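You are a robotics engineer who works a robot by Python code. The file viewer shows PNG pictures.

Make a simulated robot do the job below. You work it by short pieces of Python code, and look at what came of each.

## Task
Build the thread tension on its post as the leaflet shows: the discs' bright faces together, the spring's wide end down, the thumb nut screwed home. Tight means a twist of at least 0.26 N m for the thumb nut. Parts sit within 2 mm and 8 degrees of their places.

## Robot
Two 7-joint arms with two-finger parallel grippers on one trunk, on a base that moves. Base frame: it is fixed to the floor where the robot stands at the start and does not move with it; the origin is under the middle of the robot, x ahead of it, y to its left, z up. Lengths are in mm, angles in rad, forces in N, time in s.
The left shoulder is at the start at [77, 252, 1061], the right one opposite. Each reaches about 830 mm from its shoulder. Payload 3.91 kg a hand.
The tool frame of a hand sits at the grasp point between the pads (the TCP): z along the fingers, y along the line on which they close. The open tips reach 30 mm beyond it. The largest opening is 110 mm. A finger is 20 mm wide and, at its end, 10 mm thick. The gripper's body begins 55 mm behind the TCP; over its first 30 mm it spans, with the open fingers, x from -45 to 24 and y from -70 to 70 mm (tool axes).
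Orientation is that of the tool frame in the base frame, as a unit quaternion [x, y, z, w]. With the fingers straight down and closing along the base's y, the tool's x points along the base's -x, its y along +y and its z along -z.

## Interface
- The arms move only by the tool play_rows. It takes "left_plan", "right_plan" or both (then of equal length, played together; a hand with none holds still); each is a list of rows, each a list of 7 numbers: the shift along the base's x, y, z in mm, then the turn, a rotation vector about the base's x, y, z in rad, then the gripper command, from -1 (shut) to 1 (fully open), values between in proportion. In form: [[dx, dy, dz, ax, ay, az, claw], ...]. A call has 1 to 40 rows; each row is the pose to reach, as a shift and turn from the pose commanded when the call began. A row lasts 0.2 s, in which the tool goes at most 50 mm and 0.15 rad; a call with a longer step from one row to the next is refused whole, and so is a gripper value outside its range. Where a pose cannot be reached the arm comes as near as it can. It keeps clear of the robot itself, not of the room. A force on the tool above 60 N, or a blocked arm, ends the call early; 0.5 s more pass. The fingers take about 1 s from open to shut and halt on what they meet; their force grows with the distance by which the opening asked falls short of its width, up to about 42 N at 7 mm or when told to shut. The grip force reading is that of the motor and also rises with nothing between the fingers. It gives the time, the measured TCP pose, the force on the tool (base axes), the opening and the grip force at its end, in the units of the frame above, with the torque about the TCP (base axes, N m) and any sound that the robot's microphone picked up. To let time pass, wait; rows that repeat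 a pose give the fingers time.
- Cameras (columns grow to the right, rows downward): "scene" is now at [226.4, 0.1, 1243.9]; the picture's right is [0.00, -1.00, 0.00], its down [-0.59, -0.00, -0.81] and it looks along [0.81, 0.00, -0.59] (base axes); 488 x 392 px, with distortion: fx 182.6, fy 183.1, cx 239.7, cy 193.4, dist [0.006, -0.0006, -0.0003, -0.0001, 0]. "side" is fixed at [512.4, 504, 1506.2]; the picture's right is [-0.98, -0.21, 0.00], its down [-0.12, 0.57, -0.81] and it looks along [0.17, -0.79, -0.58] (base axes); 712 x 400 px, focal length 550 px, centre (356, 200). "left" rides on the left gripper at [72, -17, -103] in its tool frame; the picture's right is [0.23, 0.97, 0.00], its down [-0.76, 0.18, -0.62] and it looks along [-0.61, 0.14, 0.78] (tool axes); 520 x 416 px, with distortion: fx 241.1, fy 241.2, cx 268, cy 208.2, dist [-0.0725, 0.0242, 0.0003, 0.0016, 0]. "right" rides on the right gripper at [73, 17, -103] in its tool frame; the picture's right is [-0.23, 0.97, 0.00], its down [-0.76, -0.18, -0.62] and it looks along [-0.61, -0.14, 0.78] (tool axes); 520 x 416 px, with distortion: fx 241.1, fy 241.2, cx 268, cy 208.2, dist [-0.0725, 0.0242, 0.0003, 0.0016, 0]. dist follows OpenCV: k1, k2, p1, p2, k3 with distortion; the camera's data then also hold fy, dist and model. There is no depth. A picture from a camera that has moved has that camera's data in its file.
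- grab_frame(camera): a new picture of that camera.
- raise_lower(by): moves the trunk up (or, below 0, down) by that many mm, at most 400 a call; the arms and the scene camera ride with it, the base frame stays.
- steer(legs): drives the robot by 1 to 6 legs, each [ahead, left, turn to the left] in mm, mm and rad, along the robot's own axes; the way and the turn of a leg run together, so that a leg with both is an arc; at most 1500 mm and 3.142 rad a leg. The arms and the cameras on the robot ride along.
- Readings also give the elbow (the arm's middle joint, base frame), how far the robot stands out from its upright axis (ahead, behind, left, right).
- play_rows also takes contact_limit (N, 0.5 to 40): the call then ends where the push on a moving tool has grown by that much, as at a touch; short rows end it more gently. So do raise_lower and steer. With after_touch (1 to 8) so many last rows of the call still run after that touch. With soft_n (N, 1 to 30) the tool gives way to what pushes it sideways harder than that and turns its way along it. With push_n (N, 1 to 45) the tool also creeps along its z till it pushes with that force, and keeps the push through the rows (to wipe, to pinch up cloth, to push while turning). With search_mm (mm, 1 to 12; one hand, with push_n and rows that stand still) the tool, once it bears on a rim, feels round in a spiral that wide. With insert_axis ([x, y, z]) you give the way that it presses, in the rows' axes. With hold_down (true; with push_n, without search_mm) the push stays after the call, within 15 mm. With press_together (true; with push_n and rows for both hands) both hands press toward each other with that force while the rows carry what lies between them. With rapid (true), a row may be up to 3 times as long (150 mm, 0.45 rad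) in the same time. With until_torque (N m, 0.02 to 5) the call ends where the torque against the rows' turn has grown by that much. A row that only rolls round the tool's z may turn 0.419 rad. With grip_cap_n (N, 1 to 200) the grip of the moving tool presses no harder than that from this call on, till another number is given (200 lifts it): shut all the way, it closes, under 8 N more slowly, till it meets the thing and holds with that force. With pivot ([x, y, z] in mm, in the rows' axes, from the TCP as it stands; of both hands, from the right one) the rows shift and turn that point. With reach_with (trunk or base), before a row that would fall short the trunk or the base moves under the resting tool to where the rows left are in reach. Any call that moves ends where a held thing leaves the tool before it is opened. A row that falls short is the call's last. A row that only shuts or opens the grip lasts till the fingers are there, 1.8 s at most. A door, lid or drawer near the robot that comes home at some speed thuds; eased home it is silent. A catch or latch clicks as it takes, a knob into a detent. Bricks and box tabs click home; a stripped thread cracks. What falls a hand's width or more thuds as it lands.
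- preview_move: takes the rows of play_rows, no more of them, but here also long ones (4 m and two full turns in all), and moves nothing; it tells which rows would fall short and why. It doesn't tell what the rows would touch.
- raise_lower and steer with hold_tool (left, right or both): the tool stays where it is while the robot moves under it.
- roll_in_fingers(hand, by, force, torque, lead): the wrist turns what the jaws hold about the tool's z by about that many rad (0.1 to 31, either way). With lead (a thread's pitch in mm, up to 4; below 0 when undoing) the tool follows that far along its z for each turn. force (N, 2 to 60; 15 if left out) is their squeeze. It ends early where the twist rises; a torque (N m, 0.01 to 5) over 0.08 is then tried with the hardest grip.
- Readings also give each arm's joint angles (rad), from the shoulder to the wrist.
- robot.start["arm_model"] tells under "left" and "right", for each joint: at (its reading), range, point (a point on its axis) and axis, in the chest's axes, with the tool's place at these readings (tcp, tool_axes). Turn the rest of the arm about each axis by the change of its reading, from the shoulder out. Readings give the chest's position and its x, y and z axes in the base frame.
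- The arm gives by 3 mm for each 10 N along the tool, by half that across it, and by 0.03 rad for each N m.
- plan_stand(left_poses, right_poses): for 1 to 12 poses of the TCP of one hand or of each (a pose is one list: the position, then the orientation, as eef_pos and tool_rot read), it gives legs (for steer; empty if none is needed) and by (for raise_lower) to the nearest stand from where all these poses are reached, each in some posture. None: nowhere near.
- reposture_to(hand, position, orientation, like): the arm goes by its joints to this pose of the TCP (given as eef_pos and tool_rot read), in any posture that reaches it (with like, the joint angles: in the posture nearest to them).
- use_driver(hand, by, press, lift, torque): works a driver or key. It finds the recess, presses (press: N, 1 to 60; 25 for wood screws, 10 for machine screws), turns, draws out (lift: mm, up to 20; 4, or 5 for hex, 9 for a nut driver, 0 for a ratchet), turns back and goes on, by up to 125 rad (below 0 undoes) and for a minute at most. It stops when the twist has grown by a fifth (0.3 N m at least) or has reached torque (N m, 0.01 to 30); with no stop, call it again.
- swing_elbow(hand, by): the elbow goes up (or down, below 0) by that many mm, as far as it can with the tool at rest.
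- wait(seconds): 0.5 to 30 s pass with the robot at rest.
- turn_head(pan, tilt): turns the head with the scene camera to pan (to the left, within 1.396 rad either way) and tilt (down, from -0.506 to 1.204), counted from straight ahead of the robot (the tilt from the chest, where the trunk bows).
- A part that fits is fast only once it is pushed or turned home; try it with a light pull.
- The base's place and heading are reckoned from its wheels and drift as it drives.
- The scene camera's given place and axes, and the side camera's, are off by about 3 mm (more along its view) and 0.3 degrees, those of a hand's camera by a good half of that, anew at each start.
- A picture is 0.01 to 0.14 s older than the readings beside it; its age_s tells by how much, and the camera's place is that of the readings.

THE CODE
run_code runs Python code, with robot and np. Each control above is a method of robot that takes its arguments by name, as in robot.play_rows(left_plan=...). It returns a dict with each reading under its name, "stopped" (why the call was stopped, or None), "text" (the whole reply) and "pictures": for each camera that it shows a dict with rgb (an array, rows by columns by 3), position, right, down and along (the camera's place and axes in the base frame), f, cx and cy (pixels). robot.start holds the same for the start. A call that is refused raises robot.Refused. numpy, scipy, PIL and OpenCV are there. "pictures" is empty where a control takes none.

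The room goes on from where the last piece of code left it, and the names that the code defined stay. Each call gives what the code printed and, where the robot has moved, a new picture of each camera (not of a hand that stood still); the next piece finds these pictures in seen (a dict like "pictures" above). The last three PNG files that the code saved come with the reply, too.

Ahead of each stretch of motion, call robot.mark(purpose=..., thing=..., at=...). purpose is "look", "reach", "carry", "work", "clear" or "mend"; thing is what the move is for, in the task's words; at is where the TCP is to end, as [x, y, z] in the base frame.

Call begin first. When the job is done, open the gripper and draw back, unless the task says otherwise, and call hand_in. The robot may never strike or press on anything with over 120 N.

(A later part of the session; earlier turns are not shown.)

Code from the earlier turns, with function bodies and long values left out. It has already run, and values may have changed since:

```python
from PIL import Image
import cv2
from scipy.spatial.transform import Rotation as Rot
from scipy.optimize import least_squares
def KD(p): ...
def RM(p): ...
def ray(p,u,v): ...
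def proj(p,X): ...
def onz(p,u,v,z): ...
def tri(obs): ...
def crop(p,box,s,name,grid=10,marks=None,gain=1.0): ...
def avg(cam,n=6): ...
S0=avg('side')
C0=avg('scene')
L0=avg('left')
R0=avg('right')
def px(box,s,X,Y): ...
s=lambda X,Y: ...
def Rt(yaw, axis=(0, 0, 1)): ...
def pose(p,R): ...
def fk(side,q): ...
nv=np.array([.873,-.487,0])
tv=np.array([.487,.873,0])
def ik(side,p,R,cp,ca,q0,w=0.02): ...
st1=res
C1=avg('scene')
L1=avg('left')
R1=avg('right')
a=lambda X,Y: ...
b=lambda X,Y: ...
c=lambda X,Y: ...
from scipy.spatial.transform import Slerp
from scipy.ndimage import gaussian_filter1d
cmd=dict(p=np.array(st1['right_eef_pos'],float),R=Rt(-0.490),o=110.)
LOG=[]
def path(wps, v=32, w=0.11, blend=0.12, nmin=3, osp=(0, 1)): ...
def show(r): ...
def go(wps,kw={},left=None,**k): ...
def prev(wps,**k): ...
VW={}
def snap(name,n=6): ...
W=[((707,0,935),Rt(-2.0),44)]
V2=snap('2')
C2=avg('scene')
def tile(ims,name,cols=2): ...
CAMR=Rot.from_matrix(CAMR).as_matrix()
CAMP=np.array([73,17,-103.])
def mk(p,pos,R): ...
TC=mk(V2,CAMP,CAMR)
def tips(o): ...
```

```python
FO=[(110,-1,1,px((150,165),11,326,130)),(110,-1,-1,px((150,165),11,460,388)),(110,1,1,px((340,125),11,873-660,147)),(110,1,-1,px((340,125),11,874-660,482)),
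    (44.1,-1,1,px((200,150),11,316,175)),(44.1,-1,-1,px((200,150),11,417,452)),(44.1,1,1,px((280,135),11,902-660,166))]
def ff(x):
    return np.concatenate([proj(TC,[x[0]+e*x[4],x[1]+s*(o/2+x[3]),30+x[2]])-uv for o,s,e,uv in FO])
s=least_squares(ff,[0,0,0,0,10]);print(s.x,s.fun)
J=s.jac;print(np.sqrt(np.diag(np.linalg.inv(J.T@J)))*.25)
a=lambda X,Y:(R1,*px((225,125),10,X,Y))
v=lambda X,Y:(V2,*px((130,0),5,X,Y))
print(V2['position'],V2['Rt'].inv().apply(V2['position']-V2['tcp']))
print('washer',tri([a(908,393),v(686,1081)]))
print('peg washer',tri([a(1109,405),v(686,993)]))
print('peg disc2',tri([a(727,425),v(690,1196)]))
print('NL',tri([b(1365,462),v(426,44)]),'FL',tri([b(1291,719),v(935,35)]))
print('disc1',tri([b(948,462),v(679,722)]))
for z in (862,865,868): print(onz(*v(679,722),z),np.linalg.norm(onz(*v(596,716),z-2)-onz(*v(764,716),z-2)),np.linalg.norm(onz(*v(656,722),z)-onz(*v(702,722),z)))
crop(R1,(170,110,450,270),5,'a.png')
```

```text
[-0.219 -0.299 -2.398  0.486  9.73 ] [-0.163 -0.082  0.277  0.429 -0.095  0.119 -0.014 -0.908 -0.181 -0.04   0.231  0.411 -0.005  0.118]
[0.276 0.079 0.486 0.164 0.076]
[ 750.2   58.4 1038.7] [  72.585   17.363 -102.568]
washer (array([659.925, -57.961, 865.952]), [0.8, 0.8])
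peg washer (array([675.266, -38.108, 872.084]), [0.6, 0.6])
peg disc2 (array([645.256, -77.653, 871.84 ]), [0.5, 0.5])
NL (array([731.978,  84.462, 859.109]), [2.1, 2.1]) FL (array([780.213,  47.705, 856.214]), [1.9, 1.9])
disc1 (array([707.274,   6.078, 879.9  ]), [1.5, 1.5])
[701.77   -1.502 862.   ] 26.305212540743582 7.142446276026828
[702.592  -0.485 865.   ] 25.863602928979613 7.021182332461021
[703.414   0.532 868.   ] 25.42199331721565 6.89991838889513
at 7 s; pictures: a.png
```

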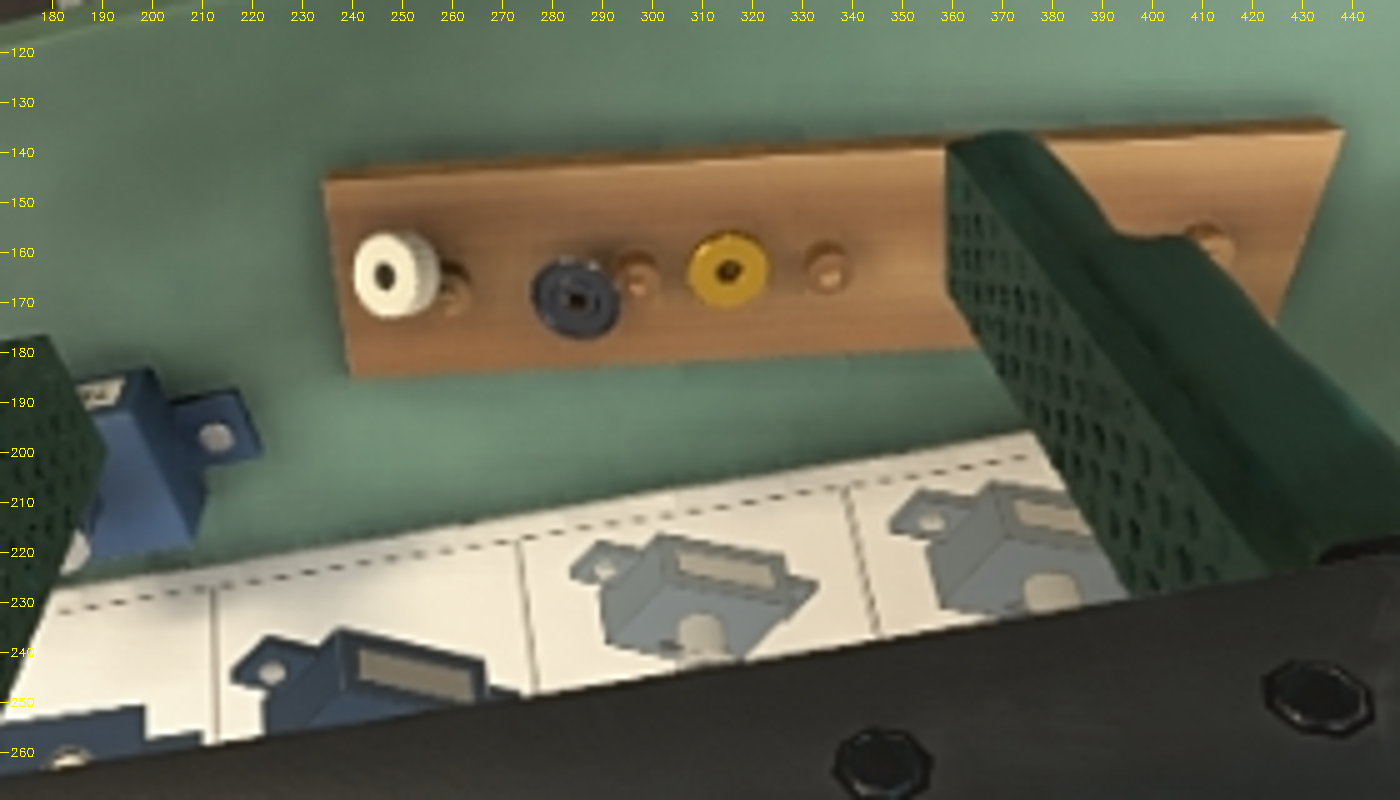

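```python
import time
from scipy.ndimage import map_coordinates, gaussian_filter
def fproj(p,pos,R,X):
    c=(np.atleast_2d(X)-pos)@R;x=c[:,0]/c[:,2];y=c[:,1]/c[:,2];k1,k2,p1,p2,k3=p.get('dist',np.zeros(5));r2=x*x+y*y;g=1+k1*r2+k2*r2*r2
    return np.c_[p['f']*(x*g+2*p1*x*y+p2*(r2+2*x*x))+p['cx'],p.get('fy',p['f'])*(y*g+p1*(r2+2*y*y)+2*p2*x*y)+p['cy']]
def rv(v): return cv2.Rodrigues(np.array(v,float))[0]
PAR={};PRI={}
def par(n,x,sig): PAR[n]=np.array(x,float);PRI[n]=(np.array(x,float),np.ones(len(x))*np.array(sig,float))
for cn,sp,sr in (('right',1.7,.003),('left',1.7,.003),('scene',3.5,.005),('side',3.5,.005)): par('m_'+cn,np.zeros(6),[sp]*3+[sr*100]*3)
par('odo',[0,0,0],[6,6,1.0])
VIEWS={}
def addview(n,p,cam,old=False):
    pos=np.array(p['position'],float);R=Rot.from_matrix(RM(p));sp=.75;sr=.2
    if 'tcp' in p:
        R=Rot.concatenate([R,p['Rt']*Rot.from_matrix(CAMR)]).mean();pos=(pos+p['tcp']+p['Rt'].apply([72.7,16.7,-103.4]))/2;sp=.55;sr=.17
    if cam=='side': sp=sr=.01
    VIEWS[n]=dict(p=p,cam=cam,old=old,pos=pos,R=R.as_matrix());par('v_'+n,np.zeros(6),[sp]*3+[sr]*3)
def campose(n,P):
    w=VIEWS[n];d=P['v_'+n];m=P['m_'+w['cam']]
    R=rv(d[3:]/100)@w['R'];pos=w['pos']+d[:3]+R@m[:3];R=R@rv(m[3:]/100)
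    if w['old']:
        o=P['odo'];Z=rv([0,0,o[2]/100]);c0=np.array([650,-80,0]);pos=Z@(pos-c0)+c0+[o[0],o[1],0];R=Z@R
    return pos,R
def cam(n): return mk(VIEWS[n]['p'],*campose(n,PAR))
class Rec(dict):
    def __getitem__(s,k): s.used.add(k);return dict.__getitem__(s,k)
RES={}
def solve(free=None,it=6,keys=None,verbose=False):
    global COV,IDX
    names=[n for n in PAR if free is None or n in free];IDX={};k=0
    for n in names: IDX[n]=slice(k,k+len(PAR[n]));k+=len(PAR[n])
    for _ in range(it):
        H=np.zeros((k,k));g=np.zeros(k);cost=0
        for n in names:
            w=1/PRI[n][1]**2;H[IDX[n],IDX[n]]+=np.diag(w);g[IDX[n]]+=w*(PAR[n]-PRI[n][0])
        for key,(f,sig,rob) in RES.items():
            if keys is not None and not keys(key): continue
            P=Rec(PAR);P.used=set();r0=f(P);u=[n for n in P.used if n in IDX]
            if not u or len(r0)==0: continue
            cols=[];ii=[]
            for n in u:
                for j in range(len(PAR[n])):
                    x=PAR[n].copy();x[j]+=1e-3;P[n]=x;cols.append((f(P)-r0)/1e-3);ii.append(IDX[n].start+j)
                P[n]=PAR[n]
            J=np.array(cols).T;w=1/sig**2/(1+(r0/rob)**2);ii=np.array(ii)
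            H[np.ix_(ii,ii)]+=J.T@(J*w[:,None]);g[ii]+=J.T@(w*r0);cost+=np.sum(w*r0**2)
        dx=-np.linalg.solve(H,g)
        for n in names: PAR[n]=PAR[n]+dx[IDX[n]]
    COV=np.linalg.inv(H)
    if verbose: print('cost',cost)
def rep(*ns):
    for n in ns: print(n,PAR[n].round(2),'+-',np.sqrt(np.diag(COV)[IDX[n]]).round(2) if n in IDX else '')
# board: cx,cy,ang*100,L,W,ztop
par('board',[677,-39,91.7,262,60,858],30);par('tab',[850],20)
par('peg',[50,0,0,6.5,8,3.5],[3,3,3,2,3,3]) # spacing, offsets, r, h, pin h
def bpt(P,u,v,z=0):
    b=P['board'];c,s=np.cos(b[2]/100),np.sin(b[2]/100);return np.array([b[0]+u*c+v*s,b[1]+u*s-v*c,b[5]+z])
def bc(i,j): return lambda P:bpt(P,i*P['board'][3]/2,j*P['board'][4]/2)
def peg(i,tip=1): return lambda P:bpt(P,i*P['peg'][0]+P['peg'][1],P['peg'][2],P['peg'][4]+tip*P['peg'][5])
PT=dict(NL=bc(1,-1),NR=bc(-1,-1),FR=bc(-1,1),FL=bc(1,1),pegS=peg(2),pegD1=peg(1),pegW=peg(0),pegD2=peg(-1),pegN=peg(-2))
def freept(n,x): par('p_'+n,x,50);PT[n]=lambda P:P['p_'+n]
def ob(view,pt,uv,sig=.4):
    RES[('pt',view,pt)]=(lambda P:(fproj(VIEWS[view]['p'],*campose(view,P),PT[pt](P))[0]-uv),sig,2.0)
for n,p,c_,o in [('S0',S0,'side',1),('C0',C0,'scene',1),('L0',L0,'left',1),('R0',R0,'right',1),('C1',C1,'scene',0),('L1',L1,'left',0),('1',R1,'right',0),('2',V2,'right',0),('C2',C2,'scene',0)]: addview(n,p,c_,o)
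for n,x in dict(wash=(660,-59,862),d1=(704,0,868),d2=(640,-95,865),nut=(598,-125,872),lbl=(797,17,851),lj=(752,-85,862),ls5=(780,-70,880),scr=(608,-206,855),lj2=(707,-172,862),lbr=(590,-358,851)).items(): freept(n,x)
def obs(view,org,s,**k):
    for n,q in k.items(): ob(view,n,np.array(px(org,s,*q)))
obs('S0',(240,270),8,NL=(208,940),NR=(1298,217),FR=(1100,65),FL=(26,730),wash=(804,375),d1=(487,552),d2=(953,255),nut=(1181,150))
obs('S0',(370,205),14,scr=(262,797),lbr=(560,160));obs('S0',(0,40),2,lbl=(476,614))
obs('C0',(210,185),14,NL=(85,186),d2=(855,418),lbl=(333,55))
obs('L0',(0,110),6,NR=(488,192),FR=(392,322),d1=(968,677),d2=(630,438),nut=(470,305),scr=(205,250),lj2=(445,540))
obs('R0',(170,225),8,NR=(968,100))
obs('1',(225,125),10,wash=(908,393),d2=(603,451),nut=(220,402),pegW=(1109,405),pegD2=(727,425),NR=(97,213),FR=(150,610))
obs('1',(170,110),5,NL=(1346,129),lj=(843,490),ls5=(931,523),scr=(216,437),lj2=(520,540))
obs('L1',(0,0),6,d1=(948,462),wash=(596,314),d2=(367,252),pegW=(708,371),NL=(1365,462),FR=(52,243),FL=(1291,719),lj=(336,632),ls5=(424,705))
obs('C1',(190,245),7,d1=(338,193),wash=(579,243),nut=(900,306),NL=(61,265),NR=(954,410),FR=(916,211),FL=(119,95),scr=(1043,180),lbl=(167,42))
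obs('C2',(260,240),10,wash=(124,393),nut=(580,485),NR=(660,634),FR=(606,350),scr=(784,303),lbr=(1221,129),d2=(316,390))
obs('2',(130,0),5,wash=(686,1081),pegW=(686,993),pegD2=(690,1196),NL=(426,44),FL=(935,35),d1=(679,722),pegS=(680,336),pegD1=(684,717),lbl=(1146,124),lj=(1135,897),ls5=(1219,806))
t0=time.time();solve(it=10,verbose=True);print(time.time()-t0)
rep(*[n for n in PAR])
for k,(f,s_,_) in RES.items():
    e=f(PAR)
    if np.abs(e).max()>.6: print(k,e)
```

```text
cost 135.52949333723956
0.6578719615936279
m_right [ 0.66 -1.07  0.42  0.13  0.02 -0.12] +- [0.88 1.2  1.06 0.24 0.24 0.23]
m_left [-0.86 -0.75 -1.98  0.07 -0.07 -0.06] +- [1.16 1.22 1.25 0.25 0.24 0.23]
m_scene [0.29 0.02 1.03 0.41 0.27 0.24] +- [1.84 1.95 1.6  0.37 0.34 0.29]
m_side [-0.12  0.62 -1.   -0.07  0.22  0.13] +- [2.68 2.64 2.63 0.3  0.31 0.35]
odo [3.26 3.04 0.28] +- [1.49 1.12 0.37]
board [675.9  -37.59  91.84 260.73  59.66 858.8 ] +- [0.69 0.7  0.24 1.01 0.35 1.84]
tab [850.] +- [20.]
peg [50.13 -0.13 -0.14  6.5   7.67  3.17] +- [0.25 0.29 0.23 2.   2.14 2.14]
v_S0 [-0.  0.  0.  0.  0. -0.] +- [0.01 0.01 0.01 0.01 0.01 0.01]
v_C0 [ 0.01 -0.29  0.07 -0.08 -0.04 -0.1 ] +- [0.73 0.71 0.72 0.19 0.17 0.18]
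v_L0 [-0.19  0.12  0.26 -0.03  0.01  0.07] +- [0.71 0.7  0.7  0.17 0.18 0.18]
v_R0 [ 0.23  0.16  0.22  0.03 -0.09  0.04] +- [0.72 0.7  0.72 0.19 0.18 0.19]
v_C1 [ 0.09  0.09 -0.06  0.05 -0.06 -0.02] +- [0.67 0.67 0.7  0.17 0.17 0.17]
v_L1 [-0.28 -0.27 -0.05 -0.01  0.02 -0.07] +- [0.68 0.68 0.69 0.17 0.18 0.18]
v_1 [-0.1  -0.07 -0.26  0.01  0.1  -0.  ] +- [0.52 0.52 0.49 0.16 0.15 0.15]
v_2 [ 0.15  0.06  0.04  0.01 -0.02  0.01] +- [0.53 0.53 0.49 0.16 0.17 0.15]
v_C2 [ 0.06  0.14 -0.04  0.01 -0.    0.07] +- [0.66 0.68 0.71 0.16 0.17 0.18]
p_wash [660.17 -57.58 863.56] +- [0.72 0.74 1.84]
p_d1 [705.38   2.23 870.78] +- [0.74 0.78 1.85]
p_d2 [638.95 -92.75 866.78] +- [0.75 0.83 1.88]
p_nut [ 597.47 -122.15  875.28] +- [0.9  1.15 2.24]
p_lbl [795.89  24.29 855.1 ] +- [0.97 0.86 2.26]
p_lj [745.31 -73.68 861.53] +- [0.81 0.91 1.98]
p_ls5 [763.09 -57.15 874.12] +- [0.82 0.89 1.94]
p_scr [ 609.01 -205.72  856.93] +- [1.08 1.83 2.67]
p_lj2 [ 695.39 -160.72  862.47] +- [2.94 2.57 4.06]
p_lbr [ 588.83 -333.89  863.55] +- [ 2.02 12.02  9.83]
('pt', 'S0', 'FL') [-0.171 -0.636]
('pt', 'L1', 'lj') [72.406 16.01 ]
('pt', 'L1', 'ls5') [70.528 15.456]
at 7 s; pictures: none, as the robot has not moved
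```

```python
del RES[('pt','L1','lj')],RES[('pt','L1','ls5')]
freept('ls6',(712,-145,874));obs('L1',(0,0),6,lj2=(336,632),ls6=(424,705));obs('1',(170,110),5,ls6=(606,571))
del RES[('pt','L0','lj2')]
EDG={}
def edge(view,key,curve,ok=None,rng=2.0,thr=8,sig=.35,sgn=0):
    p=VIEWS[view]['p']
    if 'g' not in p: p['g']=gaussian_filter(np.asarray(p['rgb'],float),(.5,.5,0))
    uv=fproj(p,*campose(view,PAR),curve(PAR));t=np.gradient(uv,axis=0);t/=np.linalg.norm(t,axis=1)[:,None];n=np.c_[t[:,1],-t[:,0]]
    ss=np.arange(-rng-.5,rng+.51,.1);I=0
    for o in (-.7,0,.7):
        Q=uv[:,None]+n[:,None]*ss[None,:,None]+o*t[:,None]
        I=I+np.stack([map_coordinates(p['g'][...,c],[Q[...,1],Q[...,0]],order=3,mode='nearest') for c in range(3)],-1)/3
    D=I[:,10:]-I[:,:-10];G=np.linalg.norm(D,axis=2) if sgn==0 else sgn*D.sum(2)/1.73
    j=G.argmax(1);e=uv+n*ss[5:-5][j][:,None];h,w=p['g'].shape[:2]
    good=(j>0)&(j<G.shape[1]-1)&(G.max(1)>thr)&(uv[:,0]>4)&(uv[:,0]<w-4)&(uv[:,1]>3)&(uv[:,1]<h-4)
    if VIEWS[view]['cam']=='right': good&=handfree(p,uv)
    if ok is not None: good&=ok(uv) if callable(ok) else ok
    e=e[good];n=n[good]
    RES[('e',view,key)]=(lambda P:((fproj(p,*campose(view,P),curve(P)[good])-e)*n).sum(1),sig,.6);EDG[(view,key)]=(curve,e)
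def handfree(p,uv):
    if 'mask' not in p:
        m=np.zeros((416,520),np.uint8);o=p.get('open',110)/2+.5
        cv2.fillPoly(m,[np.array([[0,416],[50,335],[88,268],[300,241],[455,217],[520,285],[520,416]])],1)
        for s in (-1,1):
            for (y1,z0,z1,xw) in ((12,27.6,5,10),(17,8,-55,11)):
                q=proj(TC,[[x,s*(o+y)-.3,z] for x in(-xw,xw) for y in (0,y1) for z in (z0,z1)])
                cv2.fillConvexPoly(m,cv2.convexHull(np.round(q).astype(np.int32)),1)
        p['mask']=cv2.dilate(m,np.ones((5,5),np.uint8))
    q=np.clip(np.round(uv).astype(int),0,[519,415]);return p['mask'][q[:,1],q[:,0]]==0
def seg(a,b,N=40,m=.03): 
    t=np.linspace(m,1-m,N)[:,None];return lambda P:a(P)*(1-t)+b(P)*t
def circ(c,r,ax=(0,0,1),N=36,a0=0,a1=2*np.pi,ref=(1,0,0)):
    ax=np.array(ax,float);ax/=np.linalg.norm(ax);e1=np.array(ref,float);e1=e1-ax*(e1@ax);e1/=np.linalg.norm(e1);e2=np.cross(ax,e1);t=np.linspace(a0,a1,N)[:,None]
    return np.array(c)+r*(np.cos(t)*e1+np.sin(t)*e2)
def view_edges(view,box,s,name,gain=1.2,extra=[],pts=True):
    c_=cam(view);im=crop(c_,box,s,None,gain=gain,marks=[proj(c_,cv(PAR)) for (v_,k),(cv,e) in EDG.items() if v_==view]+[proj(c_,x) for x in extra])
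    if pts:
      for (v_,k),(cv,e) in EDG.items():
        if v_==view:
            for q in (e-box[:2]+.5)*s: cv2.circle(im,(int(q[0]),int(q[1])),2,(0,255,255),-1)
    if name: Image.fromarray(im).save(name)
    return im
def dele(view,*keys):
    for k in keys: RES.pop(('e',view,k),None);EDG.pop((view,k),None);RES.pop(('pt',view,k),None)
def board_edges(view,which='nflr',ok=None):
    for k,(a_,b_,N) in dict(n=('NL','NR',60),f=('FL','FR',60),l=('NL','FL',20),r=('NR','FR',20)).items():
        if k in which: edge(view,'b'+k,seg(PT[a_],PT[b_],N),ok=ok,rng=1.3)
par('d1s',[12.5,3,3.5],[2,1,1]);par('ws',[11,3.5],[2,1])
for it in range(2):
    board_edges('2','nfl');board_edges('1')
    edge('2','d1o',lambda P:circ(P['p_d1']-[0,0,P['d1s'][1]],P['d1s'][0]))
    edge('2','d1h',lambda P:circ(P['p_d1'],P['d1s'][2],N=16),rng=1.2)
    edge('2','pS',lambda P:circ(peg(2,0)(P),P['peg'][3],N=24),ok=lambda uv:uv[:,0]<273)
    for v_ in '12':
        edge(v_,'wo',lambda P:circ(P['p_wash'],P['ws'][0],N=24),rng=1.2);edge(v_,'wh',lambda P:circ(P['p_wash'],P['ws'][1],N=10),rng=1.2)
    solve(verbose=True)
rep('board','peg','p_d1','p_wash','d1s','ws','m_right','v_2')
view_edges('2',(200,0,340,260),5,'a.png');view_edges('1',(225,125,445,195),6,'b.png')
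```

```text
cost 145.079012728478
cost 154.39976569856591
board [675.62 -37.25  91.65 260.62  59.74 859.34] +- [0.64 0.65 0.22 0.94 0.24 1.74]
peg [50.18 -0.12  0.09  6.23  6.76  3.46] +- [0.23 0.25 0.09 0.08 1.39 1.32]
p_d1 [705.2    2.3  870.94] +- [0.68 0.71 1.77]
p_wash [660.05 -57.69 863.22] +- [0.63 0.62 1.72]
d1s [12.15  1.99  3.27] +- [0.08 0.29 0.08]
ws [10.28  3.33] +- [0.08 0.1 ]
m_right [ 0.06 -1.09  0.36  0.2   0.25 -0.13] +- [0.8  1.16 1.03 0.18 0.21 0.21]
v_2 [ 0.15  0.09  0.12  0.01 -0.04  0.1 ] +- [0.53 0.53 0.48 0.16 0.16 0.13]
at 7 s; pictures: a.png, b.png
```

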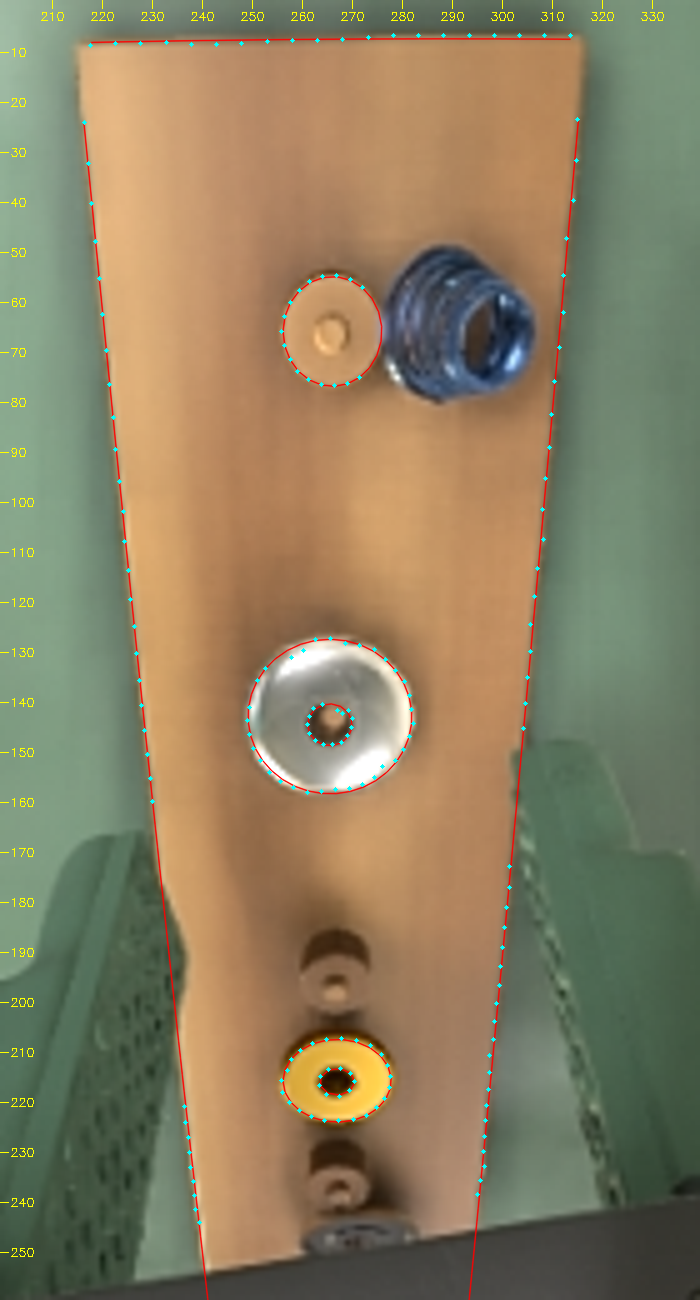

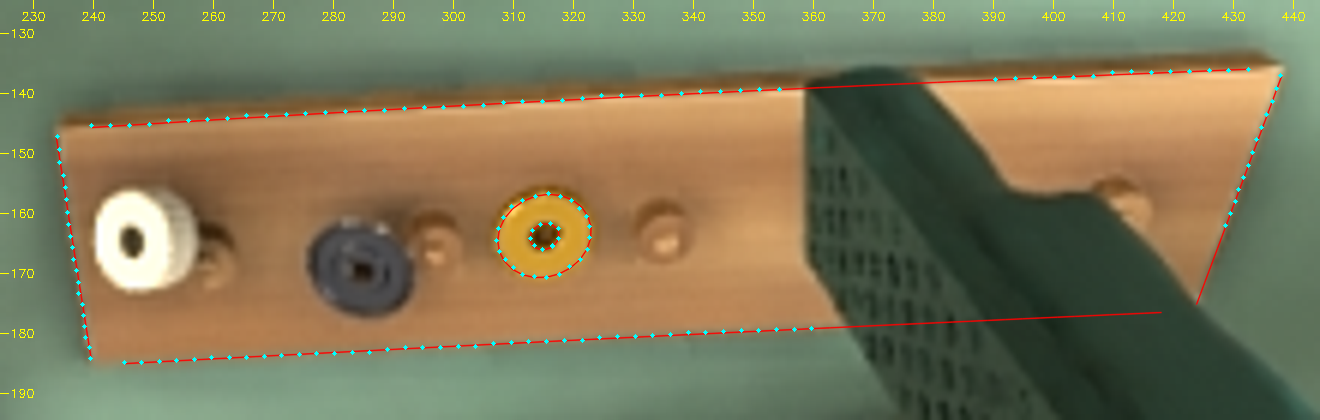

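```python
def tool(view):
    w=VIEWS[view];d=PAR['v_'+view];R=rv(d[3:]/100)@w['R']@CAMR.T
    return w['pos']+d[:3]-R@np.array([72.7,16.7,-103.4]),Rot.from_matrix(R)
p2,R2=tool('2');print(p2,(R2*cmd['R'].inv()).as_rotvec())
cmd['p']=cmd['p']+[-1.7,0,.6]
robot.mark(purpose='reach',thing='bright-faced disc',at=[705.3,2.3,892.5])
r=go([((705.5,2.3,892.5),Rt(-2.0),36)],v=14)
V3=snap('3');addview('3',V3,'right')
for it in range(3):
    for k,(a_,b_) in dict(n=('NL','NR'),f=('FL','FR')).items(): edge('3','b'+k,seg(PT[a_],PT[b_],60),rng=3 if it==0 else 1.3)
    edge('3','d1o',lambda P:circ(P['p_d1']-[0,0,P['d1s'][1]],P['d1s'][0]),rng=3 if it==0 else 1.5)
    edge('3','d1h',lambda P:circ(P['p_d1'],P['d1s'][2],N=16),rng=2 if it==0 else 1.2)
    edge('3','pS',lambda P:circ(peg(2,0)(P),P['peg'][3],N=24),rng=2.5 if it==0 else 1.2,ok=lambda uv:uv[:,0]<272)
    solve(verbose=True)
rep('board','peg','p_d1','p_wash','d1s','ws','m_right','v_3');print(tool('3')[0])
view_edges('3',(180,20,360,260),5,'a.png')
```

```text
[704.995  -0.462 935.664] [-0.    -0.004 -0.001]
t 8.1 stopped None pos [704.8, 2.2, 888.9] cmd [705.5   2.3 892.5] drot [-0.001 -0.003 -0.001] F [0.6, -0.2, 0.2] T [-0.01, -0.05, 0.0] open 37.1 grip 0.0
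  > right joints allow a turn about the tool's z of: [3.142, -2.793]
cost 220.82147742980763
cost 206.63155405534812
cost 203.8374644956567
board [675.48 -36.9   91.61 260.89  59.8  858.87] +- [0.57 0.59 0.22 0.83 0.22 1.6 ]
peg [50.23 -0.12  0.04  6.25  6.78  3.49] +- [0.21 0.25 0.07 0.07 1.17 1.12]
p_d1 [705.13   2.68 870.36] +- [0.62 0.66 1.62]
p_wash [659.88 -57.37 862.76] +- [0.57 0.56 1.59]
d1s [12.09  1.76  3.3 ] +- [0.07 0.16 0.05]
ws [10.29  3.33] +- [0.07 0.1 ]
m_right [ 0.14 -1.46  0.11  0.18  0.29 -0.13] +- [0.75 1.14 1.01 0.17 0.2  0.21]
v_3 [ 0.43 -0.15  0.39 -0.07 -0.02  0.13] +- [0.42 0.41 0.4  0.16 0.16 0.12]
[705.672   1.69  890.278]
at 8 s; pictures: scene, right, side, a.png
```

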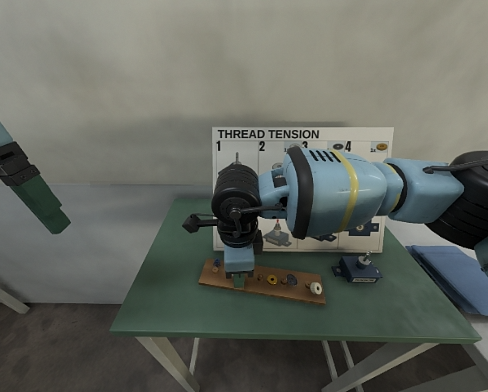

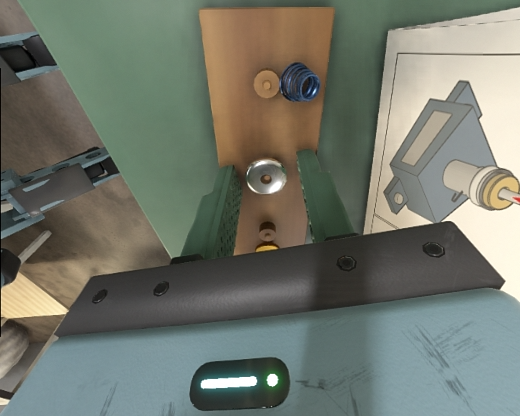

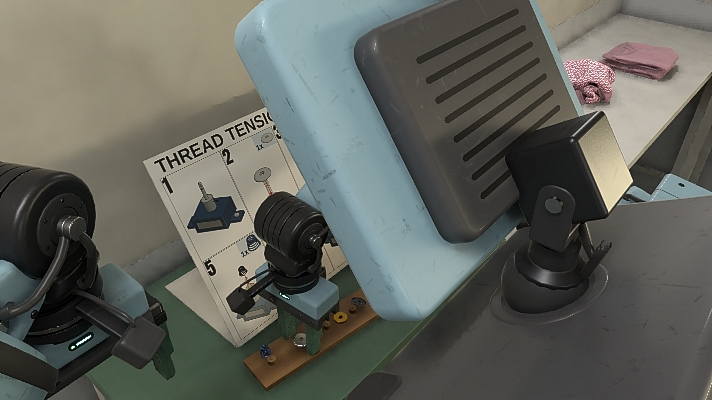

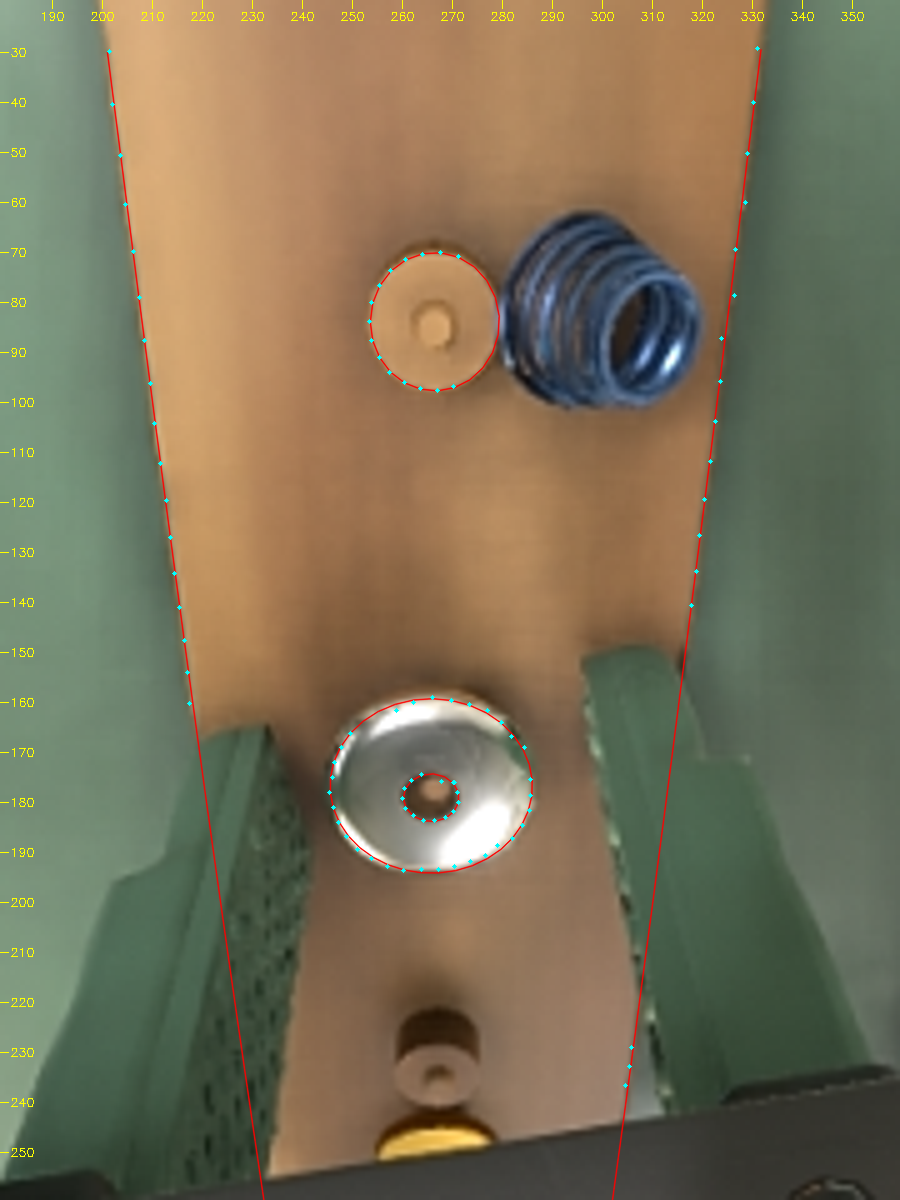

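```python
def ht(view,P=None):
    pos,R=campose(view,P or PAR);Rr=R@CAMR.T;return pos-Rr@CAMP,Rr
def inh(view,X):
    p,R=ht(view);return (np.array(X)-p)@R
print(ht('3')[0],inh('3',PAR['p_d1']),inh('3',bpt(PAR,50,0)))
robot.mark(purpose='reach',thing='bright-faced disc',at=[705.3,2.6,892])
def grip(o,cap,d=(0,0,0),n=3):
    rows=[[*map(float,d),0,0,0,o/55-1]]*n
    r=robot.play_rows(right_plan=rows,grip_cap_n=cap);cmd['p']=cmd['p']+d;cmd['o']=o;show(r);LOG.append((dict(cmd),r));return r
r=grip(0,10,(-.3,.4,1.8),n=6)
V4=snap('4');addview('4',V4,'right')
def reg_board(v_,which='nf',first=3):
    for it in range(2):
        for k,(a_,b_,N) in dict(n=('NL','NR',60),f=('FL','FR',60),l=('NL','FL',20),r=('NR','FR',20)).items():
            if k in which: edge(v_,'b'+k,seg(PT[a_],PT[b_],N),rng=first if it==0 else 1.3)
        solve(free=['v_'+v_],it=4,keys=lambda k:k[1]==v_)
reg_board('3','nfl');reg_board('4','nfl')
edge('4','pS',lambda P:circ(peg(2,0)(P),P['peg'][3],N=24),rng=1.5,ok=lambda uv:uv[:,0]<272)
solve();print(ht('4')[0],tool('4')[0],inh('4',PAR['p_d1']))
view_edges('4',(180,0,360,260),5,'a.png',extra=[circ(PAR['p_d1'],3.3),circ(PAR['p_d1']-[0,0,1.8],12.1)])
```

```text
[706.451   2.232 889.545] [-0.168 -1.499 19.173] [ 0.222 -0.875 30.675]
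t 9.4 stopped None pos [704.9, 1.1, 893.2] cmd [705.2   2.7 894.3] drot [-0.002 -0.004 -0.001] F [0.4, 0.3, -0.9] T [0.04, 0.01, 0.0] open 24.2 grip 8.8
  > right joints allow a turn about the tool's z of: [3.142, -2.793]
[706.122   2.079 892.692] [705.425   1.543 893.41 ] [-0.057 -1.386 21.811]
at 9 s; pictures: scene, right, side, a.png
```

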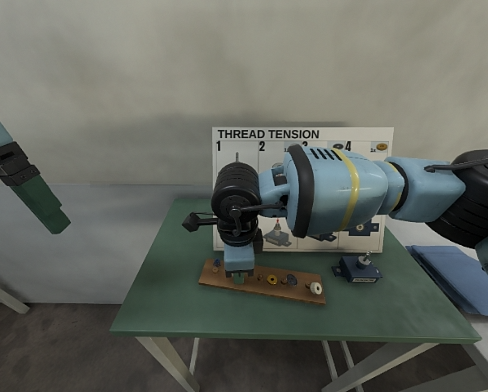

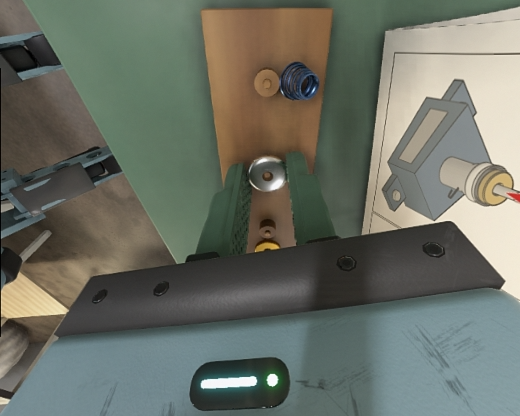

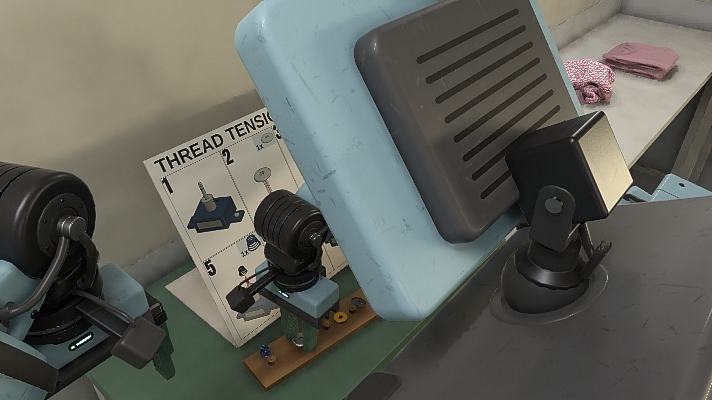

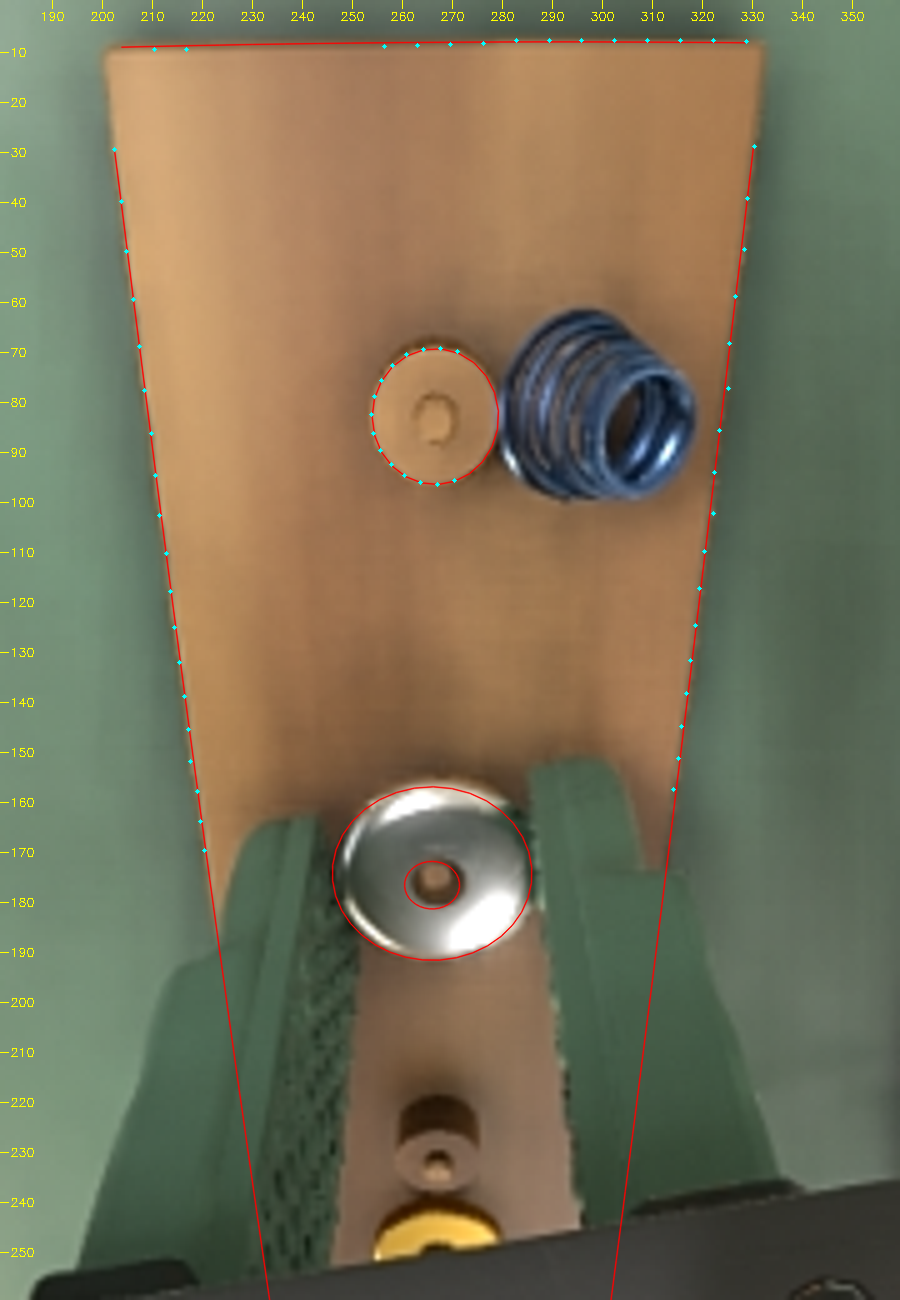

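```python
# box: cx,cy,ang*100,L,W,ztop ; post: x,y,zboss,rboss,ztip,rpost
par('box',[588,-245,107,60,48,874],30);par('post',[587,-245,895,10.5,925,2.5],[20,20,20,3,20,1])
def xpt(P,u,v,z=0):
    b=P['box'];c,s=np.cos(b[2]/100),np.sin(b[2]/100);return np.array([b[0]+u*c+v*s,b[1]+u*s-v*c,b[5]+z])
def xc(i,j,lo=0): return lambda P:xpt(P,i*P['box'][3]/2,j*P['box'][4]/2,(P['tab'][0]-P['box'][5]) if lo else 0)
PT.update(xNL=xc(1,-1),xNR=xc(-1,-1),xFR=xc(-1,1),xFL=xc(1,1),yNL=xc(1,-1,1),yNR=xc(-1,-1,1),yFL=xc(1,1,1),boss=lambda P:P['post'][:3],tip=lambda P:P['post'][[0,1,4]])
obs('S0',(370,205),14,xFL=(185,550),xNL=(485,722),xNR=(772,495),yNL=(475,866),boss=(485,395),tip=(497,200))
obs('C2',(260,240),10,xFL=(819,162),xNL=(922,368),xNR=(1208,372),yNL=(882,424),yNR=(1156,428),boss=(1043,205),tip=(1102,122))
obs('L0',(0,110),6,xNL=(108,180),yNL=(184,148));obs('R0',(170,225),8,xNR=(328,183),yNL=(614,160),yNR=(354,108))
obs('1',(170,110),5,xNL=(131,411),xFL=(192,543),yNL=(152,367))
solve(verbose=True);rep('box','post','tab')
W=[((705.2,2.7,925),Rt(-2.0),0),((612,-185,972),Rt(-2.0),0)]
prev(W)
robot.mark(purpose='carry',thing='bright-faced disc',at=[float(PAR['post'][0]),float(PAR['post'][1]),922])
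r=go(W,v=30)
V5=snap('5');addview('5',V5,'right')
def boxl(P=PAR): return [np.array([PT[k](P) for k in ('xNL','xNR','xFR','xFL','xNL','yNL','yFL','xFL')]),circ(P['post'][:3],P['post'][3]),np.array([PT['boss'](P),PT['tip'](P)])]
view_edges('5',(180,0,360,260),5,'a.png',extra=boxl()+[seg(PT[a_],PT[b_],20,0)(PAR)[10 if a_[1]=='L' else 0:] for a_,b_ in (('NL','NR'),('NR','FR'),('FL','FR'))])
```

```text
cost 278.3835058129639
box [ 587.25 -241.49  105.38   59.03   48.7   875.4 ] +- [0.79 1.08 0.73 0.51 0.57 1.79]
post [ 587.52 -243.28  894.81   10.5   925.12    2.5 ] +- [1.09 4.51 4.26 3.   4.01 1.  ]
tab [852.2] +- [1.86]
every row is in reach
t 12.0 stopped None pos [610.5, -185.2, 971.7] cmd [ 612. -185.  972.] drot [ 0.    -0.004 -0.001] F [-0.6, 0.2, 0.1] T [-0.02, -0.02, 0.0] open 24.2 grip 9.5
  > right joints allow a turn about the tool's z of: [3.491, -2.618]
at 12 s; pictures: scene, right, side, a.png
```

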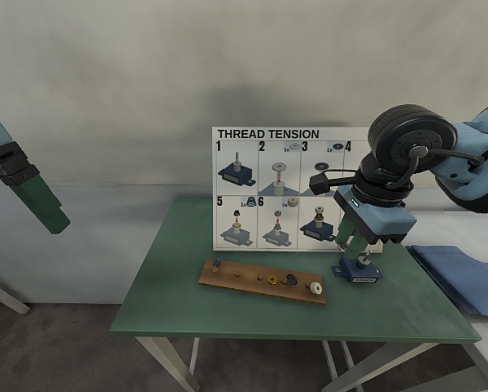

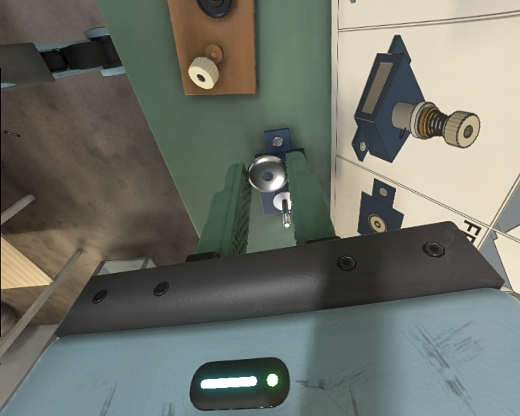

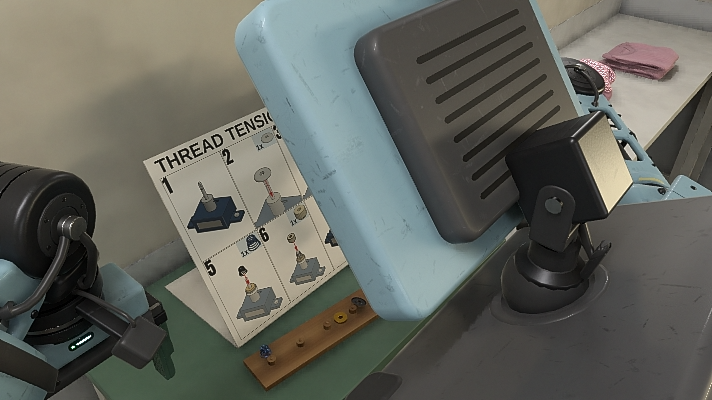

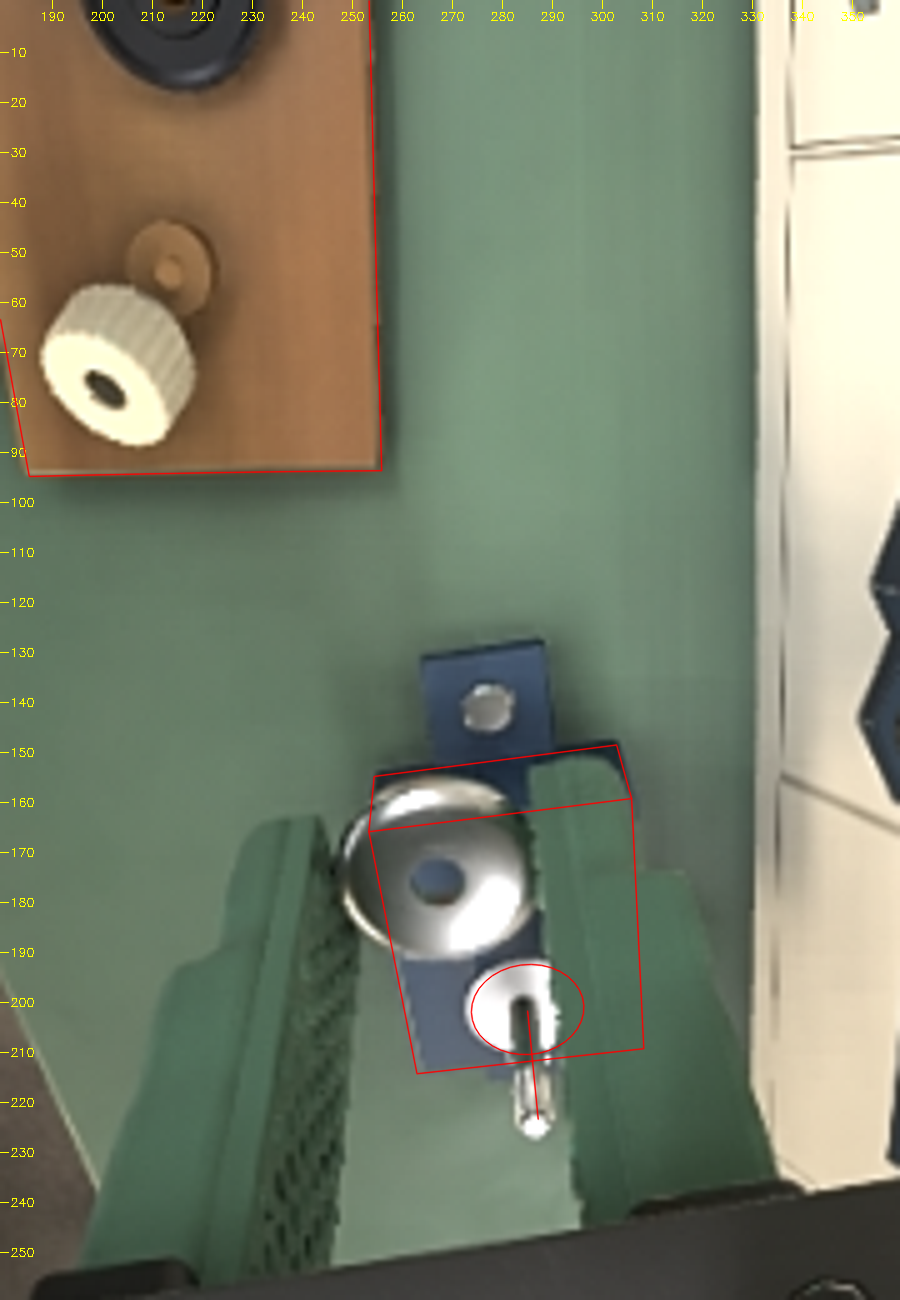

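```python
C5=avg('scene')
tile([crop(V5,(245,150,305,235),11,None),crop(V5,(180,35,240,100),11,None)],'a.png')
crop(V5,(345,25,495,175),8,'b.png')
crop(C5,(205,120,345,260),8,'c.png')
```

```text
at 12 s; pictures: a.png, b.png, c.png
```

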